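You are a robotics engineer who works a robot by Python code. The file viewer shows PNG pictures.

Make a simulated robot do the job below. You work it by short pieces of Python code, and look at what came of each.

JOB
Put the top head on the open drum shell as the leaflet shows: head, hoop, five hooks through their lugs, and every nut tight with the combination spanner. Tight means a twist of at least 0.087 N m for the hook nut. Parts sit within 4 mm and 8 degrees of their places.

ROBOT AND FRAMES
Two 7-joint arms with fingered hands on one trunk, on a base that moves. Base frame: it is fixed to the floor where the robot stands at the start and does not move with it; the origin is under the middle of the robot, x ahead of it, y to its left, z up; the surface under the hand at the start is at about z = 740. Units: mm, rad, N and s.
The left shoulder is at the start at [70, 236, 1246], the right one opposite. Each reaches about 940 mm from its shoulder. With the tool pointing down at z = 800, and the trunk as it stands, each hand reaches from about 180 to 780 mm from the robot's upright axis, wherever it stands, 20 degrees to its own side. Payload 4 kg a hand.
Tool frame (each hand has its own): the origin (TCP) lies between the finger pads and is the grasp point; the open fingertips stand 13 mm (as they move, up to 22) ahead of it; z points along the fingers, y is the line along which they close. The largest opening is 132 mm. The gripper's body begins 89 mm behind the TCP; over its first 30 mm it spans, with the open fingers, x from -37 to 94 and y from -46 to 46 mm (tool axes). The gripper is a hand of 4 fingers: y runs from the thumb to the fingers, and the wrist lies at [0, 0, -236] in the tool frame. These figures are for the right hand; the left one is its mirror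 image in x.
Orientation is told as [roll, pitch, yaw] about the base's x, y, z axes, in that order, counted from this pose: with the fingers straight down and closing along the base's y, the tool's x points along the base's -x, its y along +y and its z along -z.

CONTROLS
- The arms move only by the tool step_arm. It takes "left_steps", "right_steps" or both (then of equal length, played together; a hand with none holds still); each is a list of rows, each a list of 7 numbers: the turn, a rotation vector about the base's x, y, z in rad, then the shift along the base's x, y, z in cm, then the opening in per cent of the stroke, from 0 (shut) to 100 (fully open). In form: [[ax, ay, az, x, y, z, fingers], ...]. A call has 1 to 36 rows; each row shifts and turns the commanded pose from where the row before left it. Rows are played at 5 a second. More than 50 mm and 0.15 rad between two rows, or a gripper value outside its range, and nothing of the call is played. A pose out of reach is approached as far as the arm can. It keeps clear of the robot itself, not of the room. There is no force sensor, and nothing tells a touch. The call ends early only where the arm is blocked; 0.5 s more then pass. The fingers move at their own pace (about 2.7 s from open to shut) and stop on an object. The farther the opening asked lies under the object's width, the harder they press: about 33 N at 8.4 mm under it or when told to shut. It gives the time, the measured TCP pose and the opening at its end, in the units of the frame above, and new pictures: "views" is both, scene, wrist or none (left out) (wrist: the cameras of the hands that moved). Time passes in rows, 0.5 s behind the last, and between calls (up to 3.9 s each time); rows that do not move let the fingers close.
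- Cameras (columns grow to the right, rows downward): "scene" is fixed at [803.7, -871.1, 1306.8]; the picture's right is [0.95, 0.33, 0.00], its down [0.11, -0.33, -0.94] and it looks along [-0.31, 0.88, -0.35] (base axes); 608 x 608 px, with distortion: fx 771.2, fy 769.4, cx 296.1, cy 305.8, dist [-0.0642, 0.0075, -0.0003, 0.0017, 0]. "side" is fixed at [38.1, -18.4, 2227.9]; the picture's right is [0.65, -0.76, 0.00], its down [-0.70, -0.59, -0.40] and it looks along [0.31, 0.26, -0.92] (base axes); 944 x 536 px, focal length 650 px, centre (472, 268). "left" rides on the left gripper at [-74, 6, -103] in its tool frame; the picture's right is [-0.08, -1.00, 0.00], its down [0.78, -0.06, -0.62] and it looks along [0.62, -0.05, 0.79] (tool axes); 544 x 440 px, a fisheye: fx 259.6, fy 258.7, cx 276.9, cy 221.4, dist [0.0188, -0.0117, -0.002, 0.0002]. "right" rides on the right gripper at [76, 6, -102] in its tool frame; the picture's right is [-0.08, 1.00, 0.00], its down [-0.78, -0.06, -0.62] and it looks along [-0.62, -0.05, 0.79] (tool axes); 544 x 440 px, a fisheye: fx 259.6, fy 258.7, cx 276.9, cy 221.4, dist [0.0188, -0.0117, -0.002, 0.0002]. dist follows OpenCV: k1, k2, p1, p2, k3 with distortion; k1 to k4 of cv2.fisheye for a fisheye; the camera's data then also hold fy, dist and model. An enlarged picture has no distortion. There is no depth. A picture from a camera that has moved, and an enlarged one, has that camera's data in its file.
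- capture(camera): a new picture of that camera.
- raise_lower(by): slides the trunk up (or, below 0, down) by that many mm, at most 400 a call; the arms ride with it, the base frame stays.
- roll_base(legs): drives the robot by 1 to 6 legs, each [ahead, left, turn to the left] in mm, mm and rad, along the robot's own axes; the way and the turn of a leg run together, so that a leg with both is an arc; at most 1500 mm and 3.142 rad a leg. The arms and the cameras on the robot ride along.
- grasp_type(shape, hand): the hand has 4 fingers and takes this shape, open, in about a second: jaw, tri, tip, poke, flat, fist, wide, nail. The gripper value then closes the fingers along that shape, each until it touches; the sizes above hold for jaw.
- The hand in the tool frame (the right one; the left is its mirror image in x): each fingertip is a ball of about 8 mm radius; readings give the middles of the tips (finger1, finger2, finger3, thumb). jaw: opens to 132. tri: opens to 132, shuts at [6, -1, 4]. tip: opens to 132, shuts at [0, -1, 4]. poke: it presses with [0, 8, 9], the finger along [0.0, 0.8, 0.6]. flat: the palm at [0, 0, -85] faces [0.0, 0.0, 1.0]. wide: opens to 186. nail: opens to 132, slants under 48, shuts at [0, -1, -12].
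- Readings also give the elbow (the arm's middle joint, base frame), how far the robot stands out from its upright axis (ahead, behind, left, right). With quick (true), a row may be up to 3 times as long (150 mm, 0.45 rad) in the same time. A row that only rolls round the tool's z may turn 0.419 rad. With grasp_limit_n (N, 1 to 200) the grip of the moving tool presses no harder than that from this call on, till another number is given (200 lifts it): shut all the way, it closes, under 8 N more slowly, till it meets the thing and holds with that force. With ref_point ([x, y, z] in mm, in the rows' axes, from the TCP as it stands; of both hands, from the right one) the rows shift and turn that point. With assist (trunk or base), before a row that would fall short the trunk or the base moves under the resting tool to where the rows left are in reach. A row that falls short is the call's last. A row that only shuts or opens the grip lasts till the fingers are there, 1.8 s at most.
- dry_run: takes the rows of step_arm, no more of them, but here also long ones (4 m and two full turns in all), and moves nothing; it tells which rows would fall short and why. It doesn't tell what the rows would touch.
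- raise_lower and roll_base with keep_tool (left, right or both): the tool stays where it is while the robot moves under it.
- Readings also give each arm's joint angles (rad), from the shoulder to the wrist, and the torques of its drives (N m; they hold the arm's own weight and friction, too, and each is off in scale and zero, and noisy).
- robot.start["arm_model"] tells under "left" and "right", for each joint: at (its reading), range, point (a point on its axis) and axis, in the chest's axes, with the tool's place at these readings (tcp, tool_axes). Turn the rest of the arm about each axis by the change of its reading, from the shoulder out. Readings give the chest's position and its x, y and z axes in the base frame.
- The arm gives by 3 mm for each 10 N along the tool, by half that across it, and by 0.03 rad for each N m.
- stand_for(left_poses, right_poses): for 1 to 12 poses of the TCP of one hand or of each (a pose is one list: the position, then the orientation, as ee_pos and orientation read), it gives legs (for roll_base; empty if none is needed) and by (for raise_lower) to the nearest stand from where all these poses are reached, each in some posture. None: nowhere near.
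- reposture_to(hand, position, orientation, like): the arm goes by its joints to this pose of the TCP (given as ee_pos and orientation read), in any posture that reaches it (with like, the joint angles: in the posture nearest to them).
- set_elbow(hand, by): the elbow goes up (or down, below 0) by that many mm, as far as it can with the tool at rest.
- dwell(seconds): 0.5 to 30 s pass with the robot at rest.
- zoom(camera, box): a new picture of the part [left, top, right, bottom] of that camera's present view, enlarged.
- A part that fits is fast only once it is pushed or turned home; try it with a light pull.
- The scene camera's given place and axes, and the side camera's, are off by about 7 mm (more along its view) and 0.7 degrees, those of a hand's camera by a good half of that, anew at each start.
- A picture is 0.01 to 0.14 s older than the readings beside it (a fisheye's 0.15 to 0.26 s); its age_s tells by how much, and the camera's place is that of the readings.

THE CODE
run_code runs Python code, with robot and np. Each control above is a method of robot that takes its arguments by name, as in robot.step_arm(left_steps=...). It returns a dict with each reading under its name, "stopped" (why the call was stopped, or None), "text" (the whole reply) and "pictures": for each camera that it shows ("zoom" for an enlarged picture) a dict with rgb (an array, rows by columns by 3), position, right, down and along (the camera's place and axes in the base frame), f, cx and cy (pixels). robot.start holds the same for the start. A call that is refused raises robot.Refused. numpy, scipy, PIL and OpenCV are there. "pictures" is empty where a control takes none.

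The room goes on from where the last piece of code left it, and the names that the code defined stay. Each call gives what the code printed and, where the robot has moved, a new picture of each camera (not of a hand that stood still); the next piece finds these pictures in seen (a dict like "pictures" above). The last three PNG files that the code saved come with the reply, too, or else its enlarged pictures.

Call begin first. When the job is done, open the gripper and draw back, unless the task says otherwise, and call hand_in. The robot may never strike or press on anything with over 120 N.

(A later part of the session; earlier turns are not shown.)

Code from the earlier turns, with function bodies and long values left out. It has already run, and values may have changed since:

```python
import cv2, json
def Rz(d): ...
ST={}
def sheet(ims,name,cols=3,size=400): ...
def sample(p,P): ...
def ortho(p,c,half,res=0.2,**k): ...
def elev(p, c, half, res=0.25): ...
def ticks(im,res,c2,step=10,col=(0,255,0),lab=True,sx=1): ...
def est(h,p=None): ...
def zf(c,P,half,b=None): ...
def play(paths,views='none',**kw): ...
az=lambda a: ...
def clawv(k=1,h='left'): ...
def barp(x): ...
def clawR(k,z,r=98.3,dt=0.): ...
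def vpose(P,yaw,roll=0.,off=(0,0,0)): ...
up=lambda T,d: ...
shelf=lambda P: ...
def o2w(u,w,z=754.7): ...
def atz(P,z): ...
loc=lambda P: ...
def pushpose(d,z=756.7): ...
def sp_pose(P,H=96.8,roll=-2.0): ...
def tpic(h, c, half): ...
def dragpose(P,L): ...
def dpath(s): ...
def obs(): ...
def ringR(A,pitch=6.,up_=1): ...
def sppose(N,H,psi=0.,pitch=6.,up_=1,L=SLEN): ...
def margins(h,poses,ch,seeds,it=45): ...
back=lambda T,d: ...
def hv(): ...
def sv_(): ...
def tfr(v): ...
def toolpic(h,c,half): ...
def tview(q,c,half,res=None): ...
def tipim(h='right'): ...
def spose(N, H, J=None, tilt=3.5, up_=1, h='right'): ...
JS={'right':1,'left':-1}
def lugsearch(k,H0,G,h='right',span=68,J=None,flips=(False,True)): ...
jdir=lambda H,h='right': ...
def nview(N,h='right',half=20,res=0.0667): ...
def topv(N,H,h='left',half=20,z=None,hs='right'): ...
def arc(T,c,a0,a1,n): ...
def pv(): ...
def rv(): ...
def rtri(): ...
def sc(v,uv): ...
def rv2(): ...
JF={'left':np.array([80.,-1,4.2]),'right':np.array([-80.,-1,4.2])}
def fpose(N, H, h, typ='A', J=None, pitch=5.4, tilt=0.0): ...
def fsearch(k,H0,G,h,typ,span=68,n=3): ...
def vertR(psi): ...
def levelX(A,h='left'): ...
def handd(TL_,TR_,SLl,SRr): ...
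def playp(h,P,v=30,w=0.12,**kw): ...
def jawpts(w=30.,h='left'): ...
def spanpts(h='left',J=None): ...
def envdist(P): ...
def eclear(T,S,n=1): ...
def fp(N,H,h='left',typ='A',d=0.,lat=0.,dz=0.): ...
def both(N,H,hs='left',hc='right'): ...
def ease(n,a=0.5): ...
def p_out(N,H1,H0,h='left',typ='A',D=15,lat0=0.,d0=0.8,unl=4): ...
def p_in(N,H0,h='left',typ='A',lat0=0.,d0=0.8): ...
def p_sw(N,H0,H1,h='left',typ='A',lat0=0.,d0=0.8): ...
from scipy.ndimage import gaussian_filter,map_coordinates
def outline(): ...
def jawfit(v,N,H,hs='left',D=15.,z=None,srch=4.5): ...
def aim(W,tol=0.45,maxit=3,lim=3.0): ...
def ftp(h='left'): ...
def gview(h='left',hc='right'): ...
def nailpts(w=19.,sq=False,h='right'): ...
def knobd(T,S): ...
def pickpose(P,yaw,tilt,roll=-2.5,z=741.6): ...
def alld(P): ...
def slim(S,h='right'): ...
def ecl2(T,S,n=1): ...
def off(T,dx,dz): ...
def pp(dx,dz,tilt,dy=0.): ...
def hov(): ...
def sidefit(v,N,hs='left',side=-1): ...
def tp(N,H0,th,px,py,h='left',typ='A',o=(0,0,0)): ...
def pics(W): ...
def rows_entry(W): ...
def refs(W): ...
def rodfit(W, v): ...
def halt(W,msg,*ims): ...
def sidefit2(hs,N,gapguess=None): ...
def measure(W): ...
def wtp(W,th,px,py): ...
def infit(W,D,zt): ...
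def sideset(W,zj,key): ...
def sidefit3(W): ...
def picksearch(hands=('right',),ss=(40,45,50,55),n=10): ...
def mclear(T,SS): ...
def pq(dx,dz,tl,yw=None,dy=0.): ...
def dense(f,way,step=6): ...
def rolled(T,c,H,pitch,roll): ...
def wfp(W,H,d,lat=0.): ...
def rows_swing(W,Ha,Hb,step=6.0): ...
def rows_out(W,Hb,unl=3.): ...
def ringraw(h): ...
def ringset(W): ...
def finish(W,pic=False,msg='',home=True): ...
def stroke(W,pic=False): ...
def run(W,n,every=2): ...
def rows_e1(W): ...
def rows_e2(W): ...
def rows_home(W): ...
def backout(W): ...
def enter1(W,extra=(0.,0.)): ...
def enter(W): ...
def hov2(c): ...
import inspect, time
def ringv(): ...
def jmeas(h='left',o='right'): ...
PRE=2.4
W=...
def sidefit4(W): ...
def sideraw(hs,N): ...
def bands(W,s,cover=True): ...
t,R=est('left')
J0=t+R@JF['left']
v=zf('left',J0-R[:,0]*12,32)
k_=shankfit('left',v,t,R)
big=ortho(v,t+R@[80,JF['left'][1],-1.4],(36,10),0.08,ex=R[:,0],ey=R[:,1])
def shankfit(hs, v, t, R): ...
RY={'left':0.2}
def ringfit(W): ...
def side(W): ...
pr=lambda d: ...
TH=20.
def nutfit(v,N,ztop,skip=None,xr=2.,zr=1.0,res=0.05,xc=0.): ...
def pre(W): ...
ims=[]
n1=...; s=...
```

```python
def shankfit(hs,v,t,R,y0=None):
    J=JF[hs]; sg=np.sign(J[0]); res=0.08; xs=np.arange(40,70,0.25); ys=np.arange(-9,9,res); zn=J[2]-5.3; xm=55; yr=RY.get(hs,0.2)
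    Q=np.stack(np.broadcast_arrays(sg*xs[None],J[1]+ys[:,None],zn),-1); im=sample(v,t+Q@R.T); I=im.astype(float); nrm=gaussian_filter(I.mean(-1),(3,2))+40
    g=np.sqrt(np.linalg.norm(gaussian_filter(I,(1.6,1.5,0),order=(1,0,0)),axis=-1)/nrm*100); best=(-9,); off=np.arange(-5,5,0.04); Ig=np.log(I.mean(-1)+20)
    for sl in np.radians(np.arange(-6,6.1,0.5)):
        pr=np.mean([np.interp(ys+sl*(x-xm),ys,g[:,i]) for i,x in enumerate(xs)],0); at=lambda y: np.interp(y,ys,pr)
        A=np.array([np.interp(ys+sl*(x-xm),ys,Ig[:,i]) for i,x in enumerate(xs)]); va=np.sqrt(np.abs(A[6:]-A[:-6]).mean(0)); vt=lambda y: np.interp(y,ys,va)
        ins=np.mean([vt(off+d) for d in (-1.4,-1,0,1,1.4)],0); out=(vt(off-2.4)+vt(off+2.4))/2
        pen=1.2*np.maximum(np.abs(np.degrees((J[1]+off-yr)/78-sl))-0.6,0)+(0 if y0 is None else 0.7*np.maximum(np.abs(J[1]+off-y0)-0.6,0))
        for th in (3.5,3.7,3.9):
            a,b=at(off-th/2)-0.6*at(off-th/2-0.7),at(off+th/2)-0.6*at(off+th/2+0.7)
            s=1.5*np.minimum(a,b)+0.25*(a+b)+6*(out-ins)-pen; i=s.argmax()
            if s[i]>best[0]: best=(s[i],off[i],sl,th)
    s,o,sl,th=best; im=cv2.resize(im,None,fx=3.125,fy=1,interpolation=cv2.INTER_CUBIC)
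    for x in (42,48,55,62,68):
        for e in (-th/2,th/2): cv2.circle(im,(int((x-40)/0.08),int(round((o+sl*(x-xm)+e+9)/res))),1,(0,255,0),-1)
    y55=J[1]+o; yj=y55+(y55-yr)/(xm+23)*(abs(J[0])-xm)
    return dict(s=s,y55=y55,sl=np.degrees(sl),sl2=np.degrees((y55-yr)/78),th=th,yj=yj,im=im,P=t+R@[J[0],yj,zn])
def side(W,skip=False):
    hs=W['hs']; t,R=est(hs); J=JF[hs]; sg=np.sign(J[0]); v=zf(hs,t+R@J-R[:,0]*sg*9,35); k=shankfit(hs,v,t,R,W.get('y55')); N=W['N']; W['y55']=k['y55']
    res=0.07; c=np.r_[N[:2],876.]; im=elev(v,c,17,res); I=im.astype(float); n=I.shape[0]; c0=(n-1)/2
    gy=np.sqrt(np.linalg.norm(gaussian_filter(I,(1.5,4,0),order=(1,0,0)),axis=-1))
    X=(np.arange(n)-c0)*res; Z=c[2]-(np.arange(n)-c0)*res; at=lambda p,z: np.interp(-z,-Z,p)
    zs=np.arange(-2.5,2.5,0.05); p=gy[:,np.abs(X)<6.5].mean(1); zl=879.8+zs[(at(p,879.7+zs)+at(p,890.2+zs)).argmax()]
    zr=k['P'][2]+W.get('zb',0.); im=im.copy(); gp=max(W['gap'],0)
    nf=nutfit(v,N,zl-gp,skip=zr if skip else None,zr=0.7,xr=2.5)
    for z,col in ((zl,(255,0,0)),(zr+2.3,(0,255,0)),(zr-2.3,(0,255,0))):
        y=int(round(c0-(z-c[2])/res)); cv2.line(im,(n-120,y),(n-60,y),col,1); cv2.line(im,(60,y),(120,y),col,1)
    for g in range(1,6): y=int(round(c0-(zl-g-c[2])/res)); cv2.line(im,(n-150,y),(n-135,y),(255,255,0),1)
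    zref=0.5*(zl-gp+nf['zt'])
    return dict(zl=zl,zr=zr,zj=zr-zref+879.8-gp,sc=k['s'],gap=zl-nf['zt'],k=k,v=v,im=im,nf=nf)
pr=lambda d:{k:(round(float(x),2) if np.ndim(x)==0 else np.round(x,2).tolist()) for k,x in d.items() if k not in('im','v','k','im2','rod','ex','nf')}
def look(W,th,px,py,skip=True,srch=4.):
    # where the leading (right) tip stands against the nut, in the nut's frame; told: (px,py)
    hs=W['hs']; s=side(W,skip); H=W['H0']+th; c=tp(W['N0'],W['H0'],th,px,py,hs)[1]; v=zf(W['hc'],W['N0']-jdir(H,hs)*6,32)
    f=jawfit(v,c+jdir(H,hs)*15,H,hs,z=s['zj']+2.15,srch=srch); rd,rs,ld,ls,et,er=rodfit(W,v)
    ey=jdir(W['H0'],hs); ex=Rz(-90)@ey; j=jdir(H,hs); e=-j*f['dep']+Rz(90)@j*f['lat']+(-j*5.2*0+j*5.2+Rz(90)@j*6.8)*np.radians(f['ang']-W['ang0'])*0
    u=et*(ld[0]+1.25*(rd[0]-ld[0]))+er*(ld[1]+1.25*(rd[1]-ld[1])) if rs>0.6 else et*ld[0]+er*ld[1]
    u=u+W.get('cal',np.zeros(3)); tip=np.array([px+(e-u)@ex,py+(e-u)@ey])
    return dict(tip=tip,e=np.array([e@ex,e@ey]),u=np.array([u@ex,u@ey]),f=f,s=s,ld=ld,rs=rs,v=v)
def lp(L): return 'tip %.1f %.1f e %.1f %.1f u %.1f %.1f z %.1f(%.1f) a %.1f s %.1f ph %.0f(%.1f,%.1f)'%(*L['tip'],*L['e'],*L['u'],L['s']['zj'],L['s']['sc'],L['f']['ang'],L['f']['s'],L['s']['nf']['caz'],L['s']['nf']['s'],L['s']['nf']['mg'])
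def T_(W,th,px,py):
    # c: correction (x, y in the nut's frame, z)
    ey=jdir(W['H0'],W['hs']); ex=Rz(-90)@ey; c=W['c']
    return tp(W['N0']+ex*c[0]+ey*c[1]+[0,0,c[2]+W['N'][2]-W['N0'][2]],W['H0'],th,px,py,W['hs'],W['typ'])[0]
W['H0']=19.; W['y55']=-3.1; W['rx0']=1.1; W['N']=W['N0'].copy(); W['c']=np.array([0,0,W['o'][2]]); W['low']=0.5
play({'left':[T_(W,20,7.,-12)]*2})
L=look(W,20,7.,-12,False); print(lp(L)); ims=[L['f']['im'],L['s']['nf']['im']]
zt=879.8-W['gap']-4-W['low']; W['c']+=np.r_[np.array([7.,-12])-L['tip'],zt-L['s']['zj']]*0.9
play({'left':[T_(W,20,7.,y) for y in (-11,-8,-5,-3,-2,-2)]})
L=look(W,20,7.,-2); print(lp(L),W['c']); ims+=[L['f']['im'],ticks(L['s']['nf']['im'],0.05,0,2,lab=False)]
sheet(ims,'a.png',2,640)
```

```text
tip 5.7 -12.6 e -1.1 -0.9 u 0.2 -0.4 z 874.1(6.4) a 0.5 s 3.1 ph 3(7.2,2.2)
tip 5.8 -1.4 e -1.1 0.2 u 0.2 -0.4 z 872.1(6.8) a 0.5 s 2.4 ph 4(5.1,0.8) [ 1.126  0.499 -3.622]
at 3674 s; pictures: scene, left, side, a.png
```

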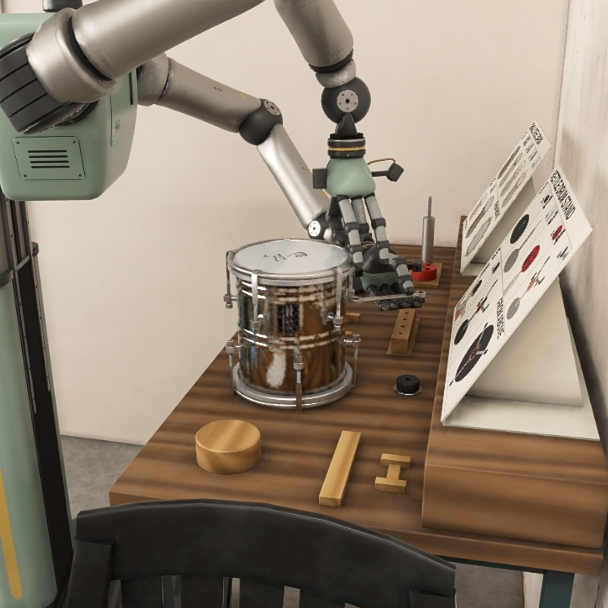

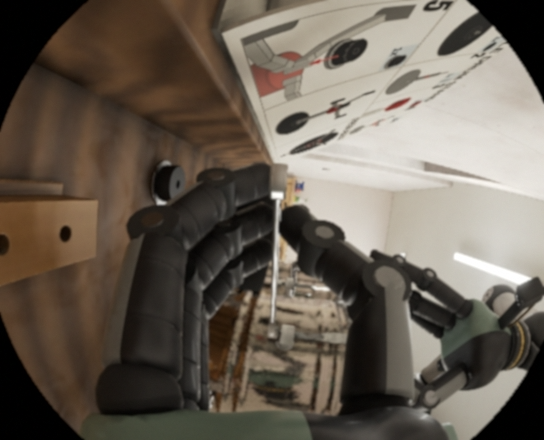

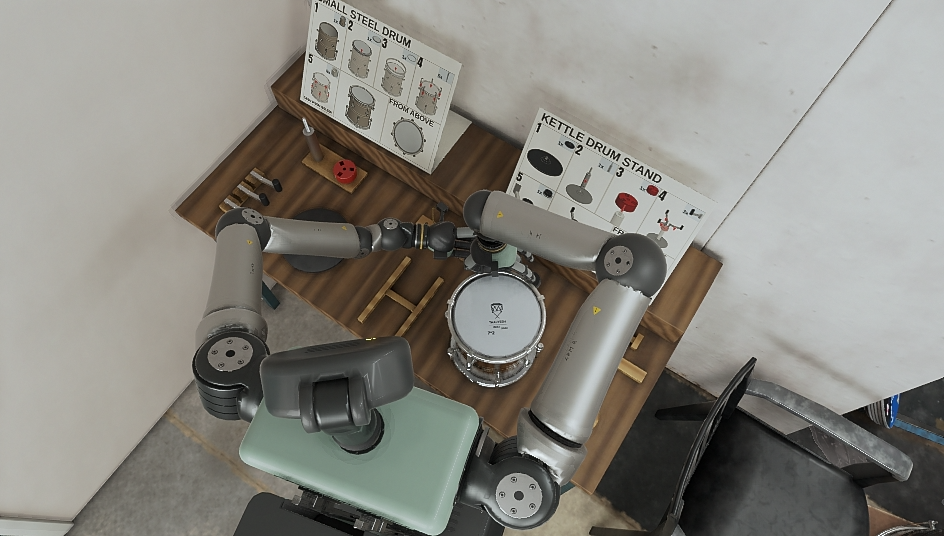

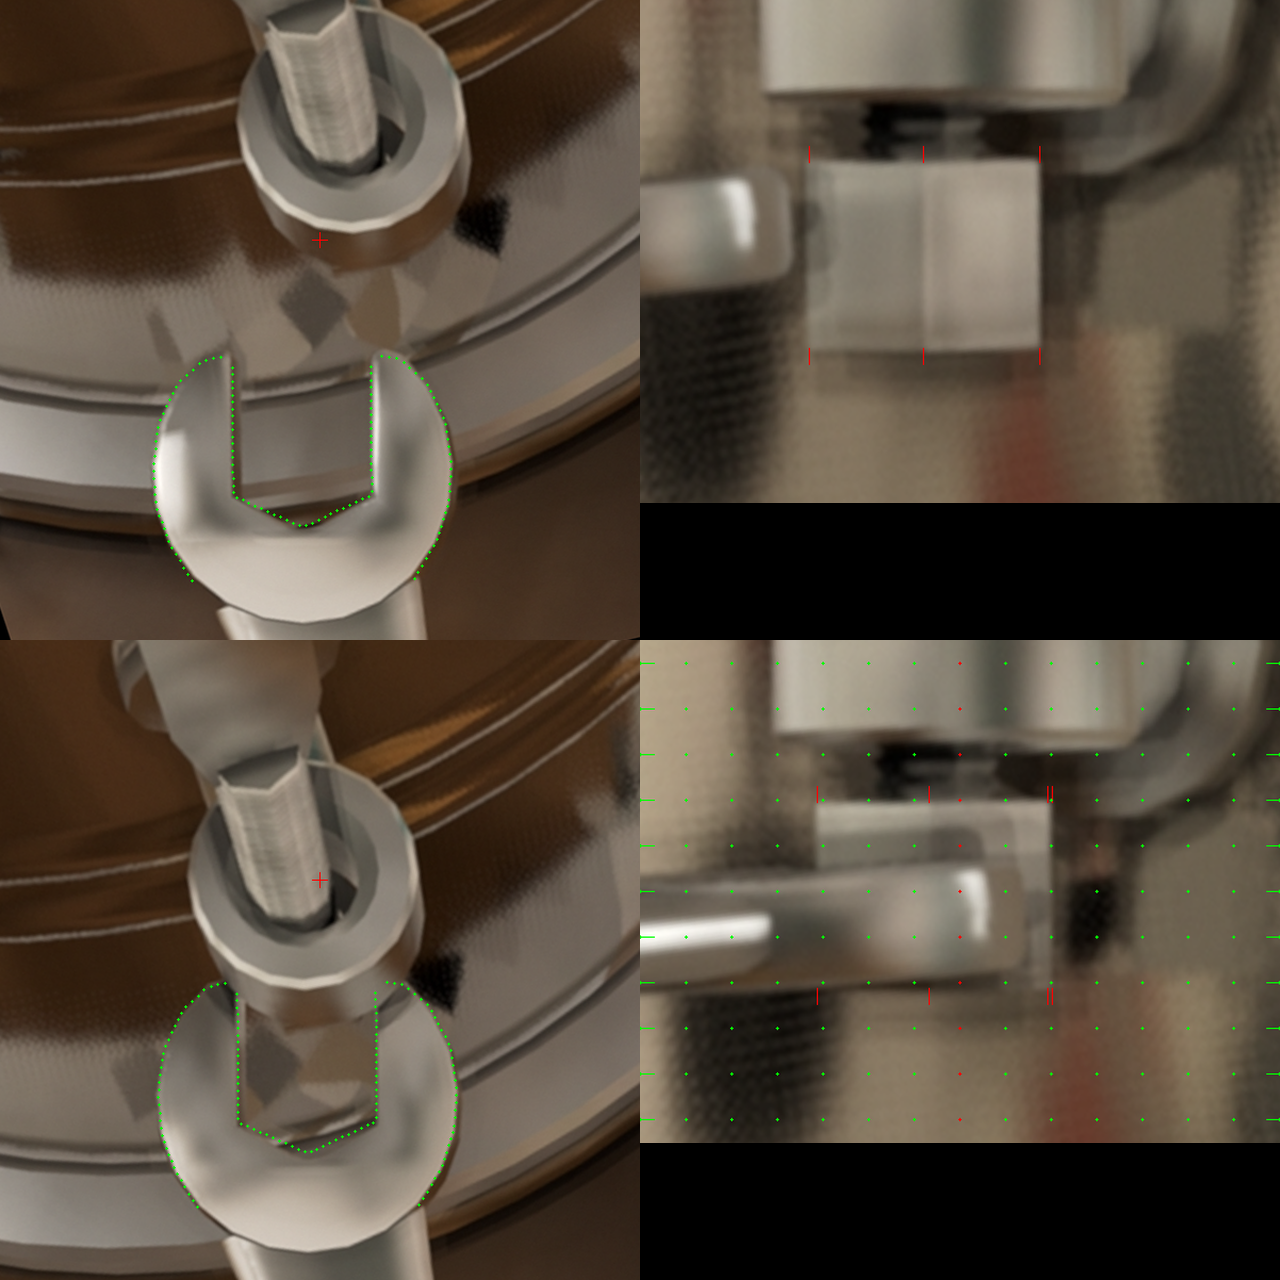

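```python
ey=jdir(19,'left'); ex=Rz(-90)@ey; W['cal']=-(0.8*ex+0.3*ey)
W['c']+=[0.,-0.8,0.6]
play({'left':[T_(W,20,x,y) for x,y in ((5.6,-2),(4.4,-2.2),(3.5,-2.4),(3.5,-2.4))]})
L=look(W,20,5.,-1.7); print(lp(L)); ims=[L['f']['im'],ticks(L['s']['nf']['im'],0.05,0,2,lab=False)]
if -2.4<L['tip'][1]<-0.9:
    play({'left':[T_(W,th,3.4,-2.3) for th in (17,13,10,10)]})
    L=look(W,10,5.,-1.7); print(lp(L)); ims+=[L['f']['im'],ticks(L['s']['nf']['im'],0.05,0,2,lab=False)]
    play({'left':[T_(W,th,3.4,-2.1) for th in (6,2,0,0)]})
    L=look(W,0,5.,-1.7); print(lp(L)); ims+=[L['f']['im'],ticks(L['s']['nf']['im'],0.05,0,2,lab=False)]
sheet(ims,'a.png',2,560)
```

```text
tip 5.8 -1.2 e 0.1 0.0 u -0.7 -0.5 z 871.9(6.8) a -1.0 s 2.5 ph 4(5.1,1.6)
tip 5.6 -2.1 e -0.1 -0.4 u -0.8 0.0 z 871.3(7.2) a -0.5 s 2.4 ph 0(5.1,0.7)
tip 5.5 -2.3 e -0.2 -0.7 u -0.8 -0.1 z 871.3(6.9) a -1.0 s 2.3 ph 4(6.3,2.7)
at 3678 s; pictures: scene, left, side, a.png
```

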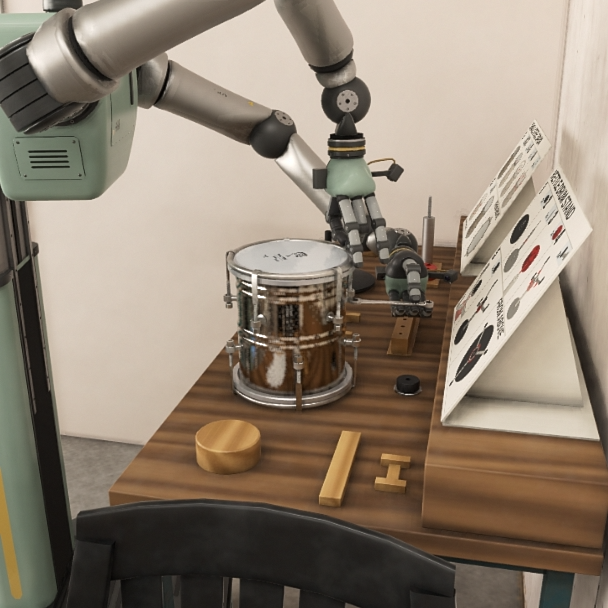

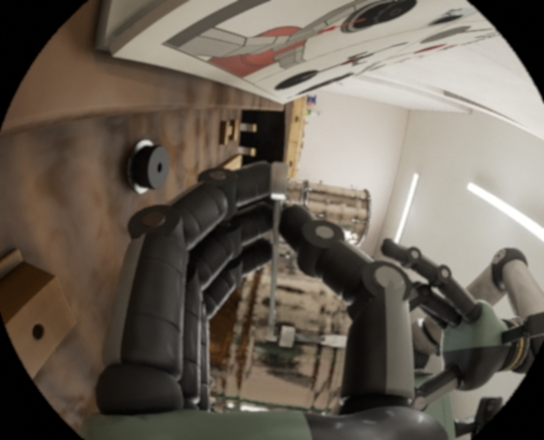

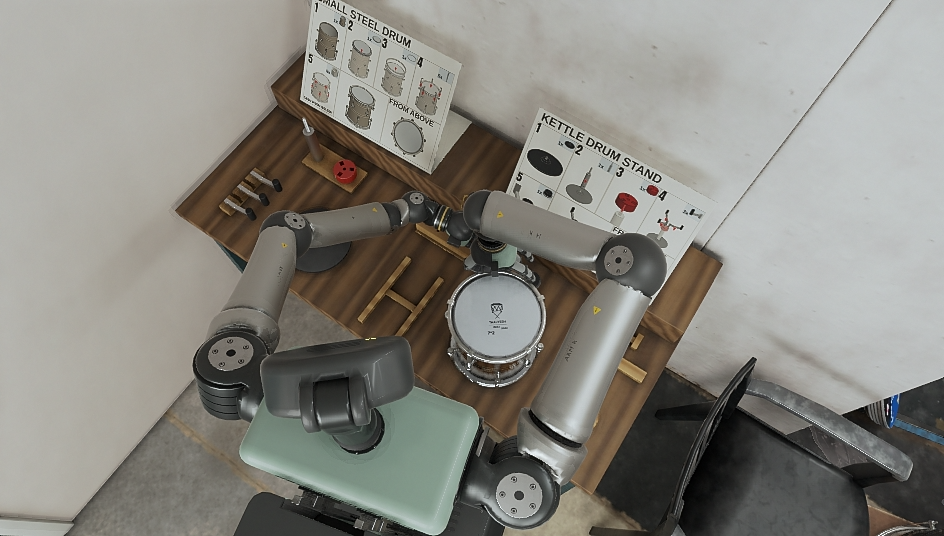

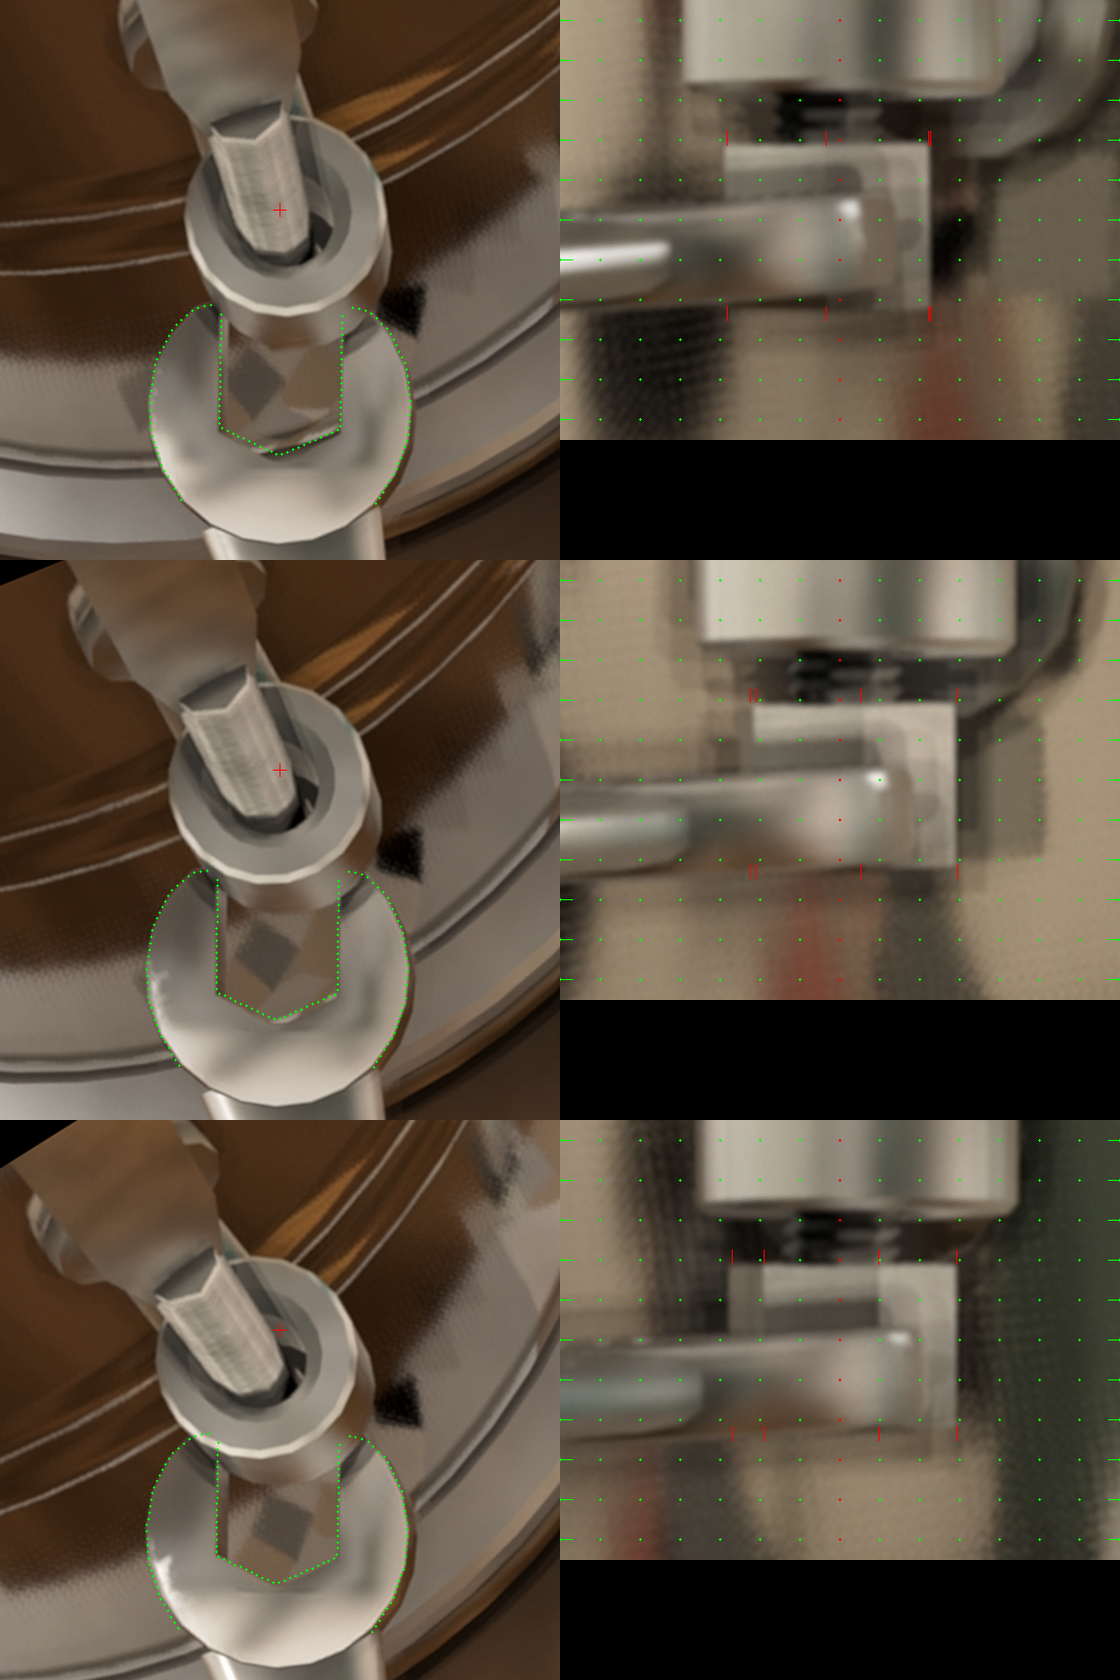

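```python
W['c'][2]+=1.0
play({'left':[T_(W,0,x,y) for x,y in ((3.6,-1.),(4.0,0.2),(4.2,1.0),(4.2,1.0))]})
L=look(W,0,5.,0.7); print(lp(L),ringfit(W)); ims=[L['f']['im'],ticks(L['s']['nf']['im'],0.05,0,2,lab=False)]
if L['tip'][1]>-0.3:
    play({'left':[T_(W,0,x,y) for x,y in ((4.3,2.),(4.5,3.3),(4.6,4.3),(4.6,4.3))]})
    L=look(W,0,5.,4.); print(lp(L),ringfit(W)); ims+=[L['f']['im'],ticks(L['s']['nf']['im'],0.05,0,2,lab=False)]
sheet(ims,'a.png',2,560); print(W['c'])
```

```text
tip 5.6 -0.2 e 0.1 -0.6 u -0.6 0.2 z 871.8(6.7) a -0.5 s 2.0 ph 4(5.6,2.7) (-0.35, 4.34)
tip 5.7 2.6 e 0.3 -0.9 u -0.4 0.6 z 872.3(6.4) a -0.0 s 1.8 ph 4(6.3,2.8) (-0.35, 4.17)
[ 1.126 -0.301 -2.022]
at 3681 s; pictures: scene, left, side, a.png
```

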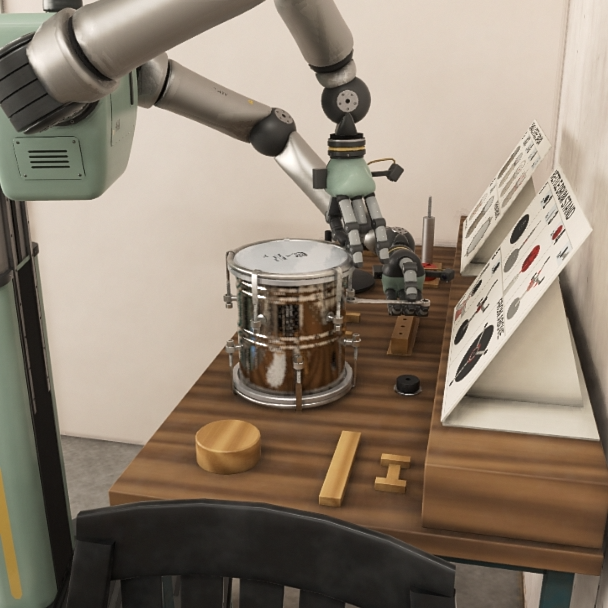

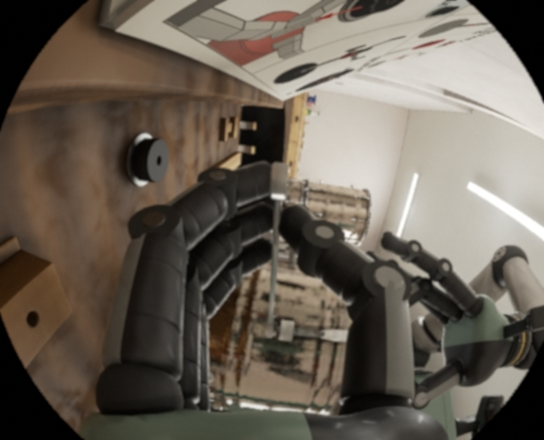

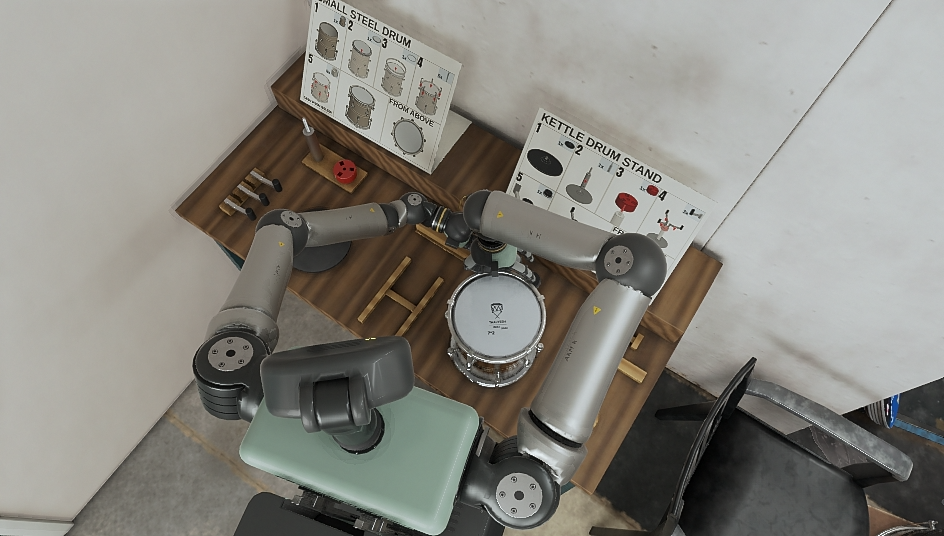

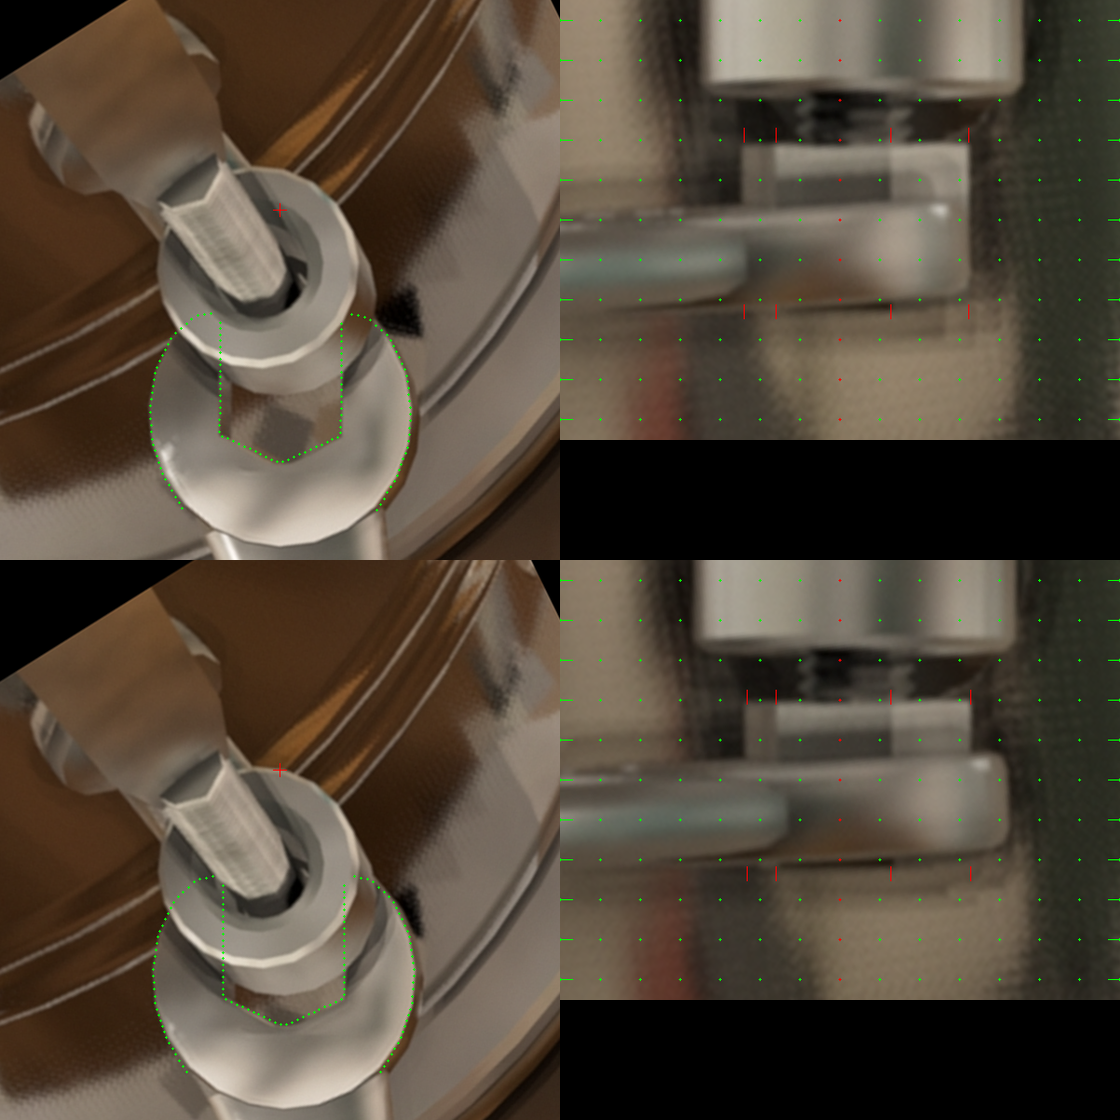

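```python
W['cal']=-(0.35*ex+0.3*ey); DH=2.8
def S_(W,H,d,lat=0.): return fp(W['N0']+W.get('cal',0)+[0,0,W['N'][2]-W['N0'][2]+W['c'][2]],H,W['hs'],W['typ'],d=d-W['cd'],lat=lat)
def swing_out(W,H1=None,pic=False,home=True):
    hs=W['hs']; H0=W['H0']; H1=W['H1'] if H1 is None else H1; n=max(2,int(np.ceil((H1-H0)/6.)))
    P=[S_(W,H0,DH+1.2,0.4),S_(W,H0,DH,0.2)] if home else []
    P+=[S_(W,H0+(H1-H0)*s,DH) for s in ease(n,0.5)]; im=None
    if pic: play({hs:P}); im=side(W,True)['im']; P=[]
    else: P+=[P[-1]]
    dg=(H1-H0-2)/360; W['N']=W['N']+[0,0,min(dg,max(W['gap'],0))]; W['gap']-=dg; W['n']+=1; W['H0']=H1-W['sw']
    play({hs:P+rows_back(W,H1)}); return im
def rows_back(W,Hb,unl=3.):
    hs=W['hs']; P=[S_(W,Hb-unl,d) for d in (DH,DH+2,9,13,17)]; W['c'][:2]=W.get('cm',W['c'][:2]); Te=T_(W,TH,7.,-12); H=W['H0']+TH
    N=W['N0']+[0,0,W['N'][2]-W['N0'][2]+W['c'][2]]; ce=Te[0]+Te[1]@JF[hs]; r0=-jdir(Hb-unl,hs)*17; r1=ce-N; r1[2]=0
    a0=np.degrees(np.arctan2(r0[1],r0[0])); da=(np.degrees(np.arctan2(r1[1],r1[0]))-a0+180)%360-180; n=max(2,int(np.ceil(abs(Hb-unl-H)/7.)))
    for s in ease(n,0.3): P.append(fp(N+az(a0+da*s)*(17*(1-s)+np.linalg.norm(r1)*s),Hb-unl+(H-Hb+unl)*s,hs,W['typ']))
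    return P
def phase(W,nf): return (nf['caz']+14.6*JS[W['hs']]-W['H0']+30)%60-30
def sure(nf): return nf['s']>4.3 and nf['mg']>0.9
def guard(W,L,msg,lim=4.5):
    f,s=L['f'],L['s']; ft=np.array(ST[W['hs']+'_fingertips'])
    if f['s']<1.3 or s['sc']<3.0 or np.abs(L['e']).max()>lim or abs(f['ang']-W['ang0'])>4.5 or np.abs(L['ld']).max()>W.get('lugmax',1.0) or ft[1,1]-ft[3,1]<12.5: halt(W,'guard '+msg+' | '+lp(L)+' lug %s fy %s'%(L['ld'],ft[:,1]),f['im'],s['im'],s['k']['im'],s['nf']['im'])
def entry(W,known=True):
    hs=W['hs']; zt=lambda: 879.8-max(W['gap'],0)-4-W['low']; c=W['c']; msg='n%d g%.2f'%(W['n'],W['gap'])
    for k in range(3):
        L=look(W,TH,7.,-12,False,5.); nf=L['s']['nf']; dp=phase(W,nf); guard(W,L,msg,5.)
        if sure(nf) and abs(dp)>3.5:
            H=W['H0']+dp; H+=60*(H<W['H1']-W['sw']-W.get('Hlo',4.)); H-=60*(H>W['H1']-W['sw']-W.get('Hlo',4.)+60); msg+=' rephase %.0f'%dp
            if abs(dp)>W.get('dpmax',30) or H+TH>W['H1']+W.get('Hhi',3.): halt(W,msg+' H %.0f '%H+lp(L),nf['im'],L['s']['im'])
            Ho=W['H0']; W['H0']=H; playp(hs,[T_(W,Ho-H+TH+(H-Ho)*s,7.,-13) for s in (0.,0.5,1.)]+[T_(W,TH,7.,-12)],v=6,w=0.1); known=True; continue
        if not sure(nf) and not known:
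            play({hs:[T_(W,TH+a,7.,-12) for a in (4,8,8)]}); nf=side(W)['nf']; play({hs:[T_(W,TH+a,7.,-12) for a in (4,0)]})
            if not (sure(nf) and abs(phase(W,nf))<4): halt(W,msg+' unsure '+lp(L),L['s']['nf']['im'],nf['im'])
        break
    rx,_=ringfit(W); msg+='(%.1f) dp %.0f%s ring %.1f'%(L['s']['gap'],dp,'' if sure(nf) else '?',rx); W['L0']=L
    e=np.array([7.,-12])-L['tip']; c[:2]+=[0.9*e[0] if e[0]>0 else 0.3*e[0],0.8*e[1]]; c[2]+=0.7*np.clip(zt()-L['s']['zj'],-3,3); msg+=' e %.1f %.1f %.1f'%(*e,zt()-L['s']['zj'])
    play({hs:[T_(W,TH,7.8,y) for y in (-10.5,-7.5,-4.7,-2.8,-2.2)]}); L=look(W,TH,7.,-2.2); guard(W,L,msg); msg+='| %.1f %.1f'%tuple(L['tip']); W['L1']=L
    c[1]+=0.8*(-1.9-L['tip'][1]); c[2]+=0.5*np.clip(zt()-L['s']['zj'],-3,3); x=7.8-max(L['tip'][0]-5.2,0)-PRE
    if L['tip'][0]<5.4 and L['tip'][1]<-2.8: W['L']=L; return False,msg+' short'
    x=max(x,2.0); play({hs:[T_(W,TH,7.8+(x-7.8)*s,-2.2-0.2*s) for s in (0.35,0.7,1,1)]})
    for k in range(4):
        L=look(W,TH,5.,-1.6); guard(W,L,msg); tx,ty=L['tip']; msg+='| %.1f %.1f'%(tx,ty); W['L']=L
        if tx<4.6 or abs(zt()-L['s']['zj'])>3.2: return False,msg+' off z %.1f'%(zt()-L['s']['zj'])
        if tx<5.65 and -2.1<ty<-0.9: break
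        if k==3: return False,msg+' no fit'
        if tx>=5.65: x-=tx-5.2+0.3
        if not -2.1<ty<-0.9: c[1]+=np.clip(-1.5-ty,-1.5,1.5)
        play({hs:[T_(W,TH,x,-2.4)]*2})
    c[1]+=0.3*(-1.4-ty); W['cm']=0.5*W.get('cm',c[:2])+0.5*c[:2]
    play({hs:[T_(W,th,x+dx,y) for th,dx,y in ((17,0,-2.3),(13,0,-2.1),(8,0,-1.8),(3,0,-1.3),(0,0.1,-0.3),(0,0.5,0.7),(0,0.7,1.2))]})
    L=look(W,0,5.,0.7); guard(W,L,msg); W['L']=L; nf=L['s']['nf']; dp=phase(W,nf); tx,ty=L['tip']; dz=zt()-L['s']['zj']; msg+='| in %.1f %.1f u %.1f dz %.1f a %.1f dp %.0f%s'%(tx,ty,L['u'][1],dz,L['f']['ang'],dp,'' if sure(nf) else '?')
    W['cd']=c[1]+np.clip(0.9-ty,-1,1.2)*0.8; c[2]+=0.5*np.clip(dz,-2,2)
    good=ty>-0.9 and abs(tx-5.2)<0.7 and abs(dz)<3.3 and not (sure(nf) and abs(dp)>8) and (sure(nf) or ty>-0.4)
    if not good: W['th']=0
    return good,msg
def retreat(W):
    hs=W['hs']; th=W.pop('th',TH); P=[T_(W,th,x,y) for x,y in ((4.8,-3),(5.4,-6),(6,-9),(7,-12.5))]
    P+=[T_(W,a,7.,-12.5) for a in np.arange(th+7,TH+8,7.)]+[T_(W,TH+3,7.,-12.3),T_(W,TH,7.,-12)]; play({hs:P})
def stroke(W,pic=False):
    known=W.get('known',True)
    for k in range(3):
        good,msg=entry(W,known); print('' if good else '  retry',msg,round(ST['time_s']))
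        if good: W['known']=True; return swing_out(W,pic=pic)
        W['bad']=[W['L']['f']['im'],W['L']['s']['nf']['im']]; retreat(W); known=W['known']=False
    halt(W,msg,*W['bad'])
def run(W,n,every=2):
    ims=[]
    try:
        for i in range(n):
            im=stroke(W,(n-1-i)%every==0)
            if im is not None: ims.append(im)
    finally: sheet(ims[-5:]+[W['rim'],W['L0']['s']['nf']['im'],clawv(W['k'],W['hc'])],'a.png',4,380)
PRE=1.6; W['cd']=W['c'][1]+1.1; W['cm']=np.array([0.8,0.]); W['gap']=2.65
t0=time.time(); im=swing_out(W,pic=True); good,msg=entry(W); print(good,msg,time.time()-t0)
sheet([im,W['L0']['s']['nf']['im'],W['L']['f']['im'],W['L']['s']['nf']['im']],'a.png',2,560)
```

```text
True n15 g2.49(2.5) dp -1 ring -0.5 e 1.4 1.7 2.1| 6.8 -2.9| 5.5 -0.9| 5.5 -0.8| 5.5 -1.9| in 5.3 0.6 u 0.4 dz -1.6 a -0.0 dp 0 98.26418995857239
at 3695 s; pictures: scene, side, a.png
```

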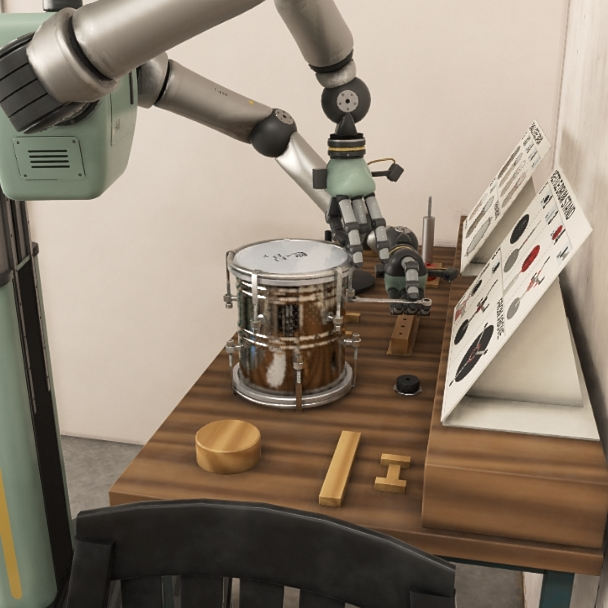

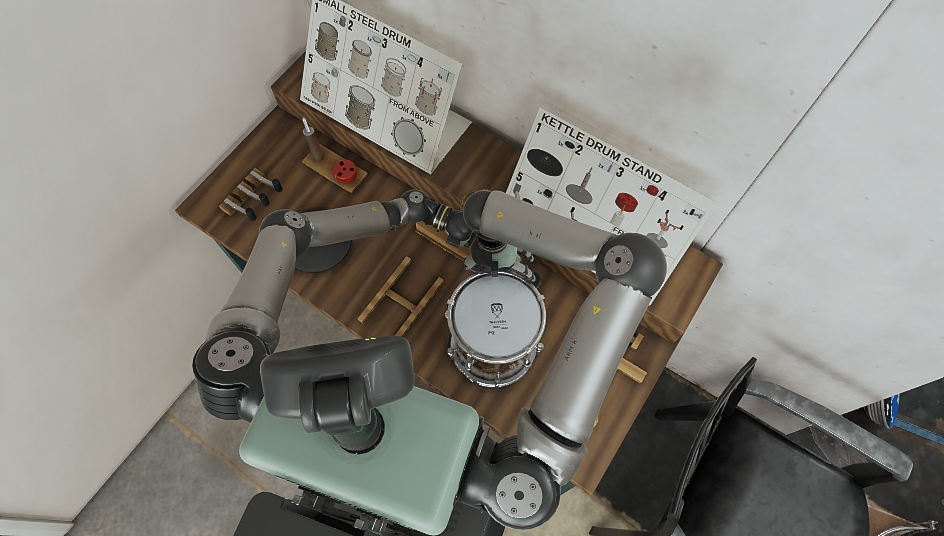

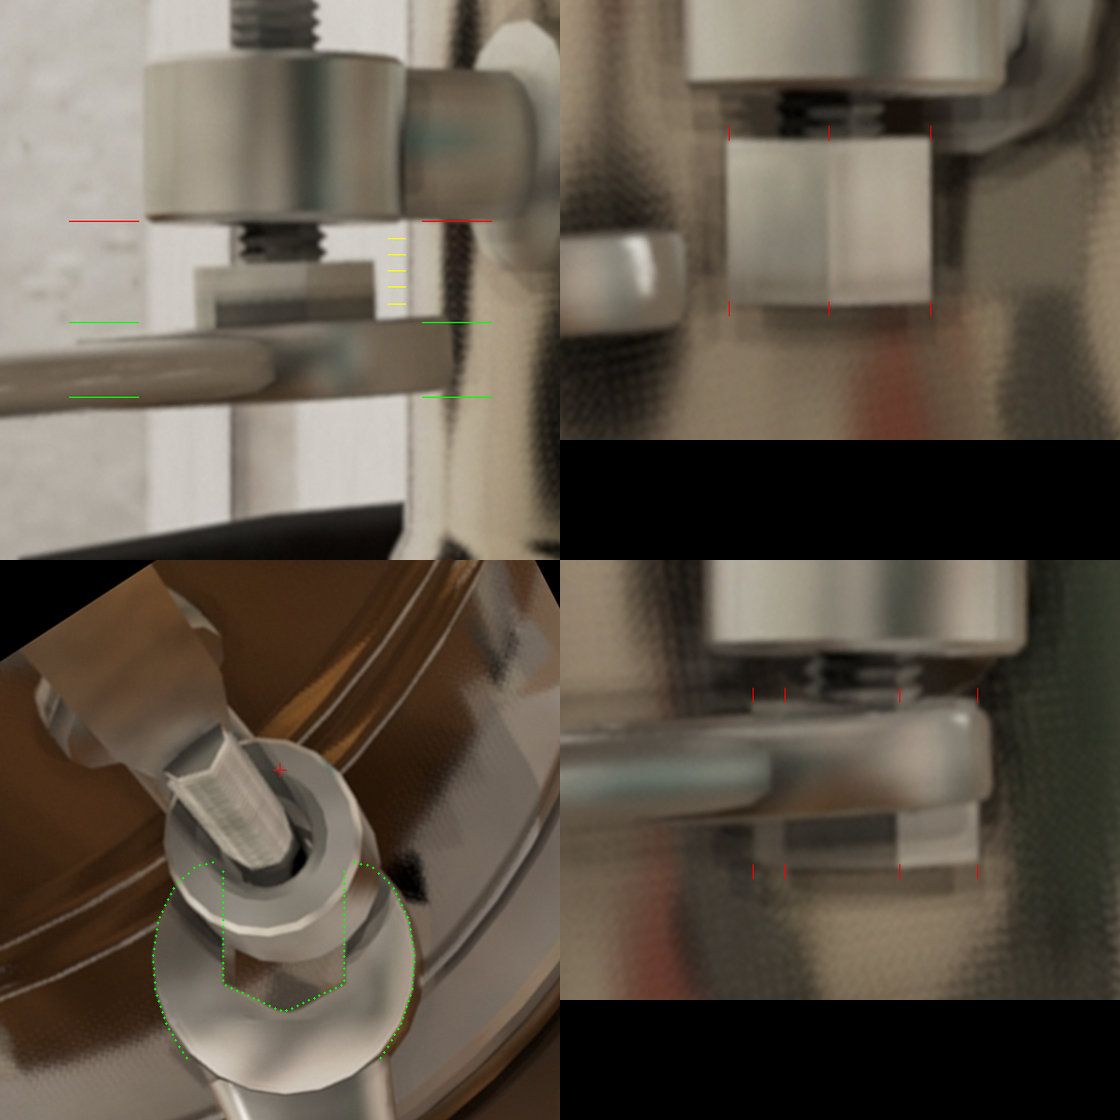

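```python
import cProfile,pstats,io
p_=cProfile.Profile(); p_.enable(); L=look(W,0,5.,0.7); p_.disable()
s_=io.StringIO(); pstats.Stats(p_,stream=s_).sort_stats('cumtime').print_stats(22); print(s_.getvalue()[:4000])
t0=time.time(); im=swing_out(W); print(time.time()-t0,ST['time_s'])
```

```text
         65289 function calls (65243 primitive calls) in 5.708 seconds

   Ordered by: cumulative time
   List reduced from 297 to 22 due to restriction <22>

   ncalls  tottime  percall  cumtime  percall filename:lineno(function)
        1    0.000    0.000    5.708    5.708 code509:33(look)
        5    0.000    0.000    3.050    0.610 solution.py:20(answered)
       23    2.937    0.128    2.937    0.128 {built-in method select.select}
        1    0.003    0.003    2.652    2.652 code509:19(side)
        2    0.000    0.000    2.349    1.174 code48:6(zf)
        1    0.002    0.002    2.039    2.039 code438:11(jawfit)
       14    1.579    0.113    1.776    0.127 code438:16(sc)
        3    0.000    0.000    1.729    0.576 code5:57(cap)
        2    0.000    0.000    1.340    0.670 code7:3(zat)
        2    0.000    0.000    1.339    0.669 code5:61(zoom)
        2    0.000    0.000    1.008    0.504 code48:5(capf)
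        1    0.000    0.000    0.724    0.724 code24:2(est)
        7    0.000    0.000    0.266    0.038 code8:10(ortho)
       24    0.245    0.010    0.245    0.010 {built-in method scipy.ndimage._nd_image.correlate1d}
        8    0.001    0.000    0.238    0.030 code8:3(sample)
        1    0.028    0.028    0.213    0.213 code508:1(nutfit)



14.806854248046875 3700.7
at 3701 s; pictures: scene, left, side, 8064_zoom.png, 8066_zoom.png
```

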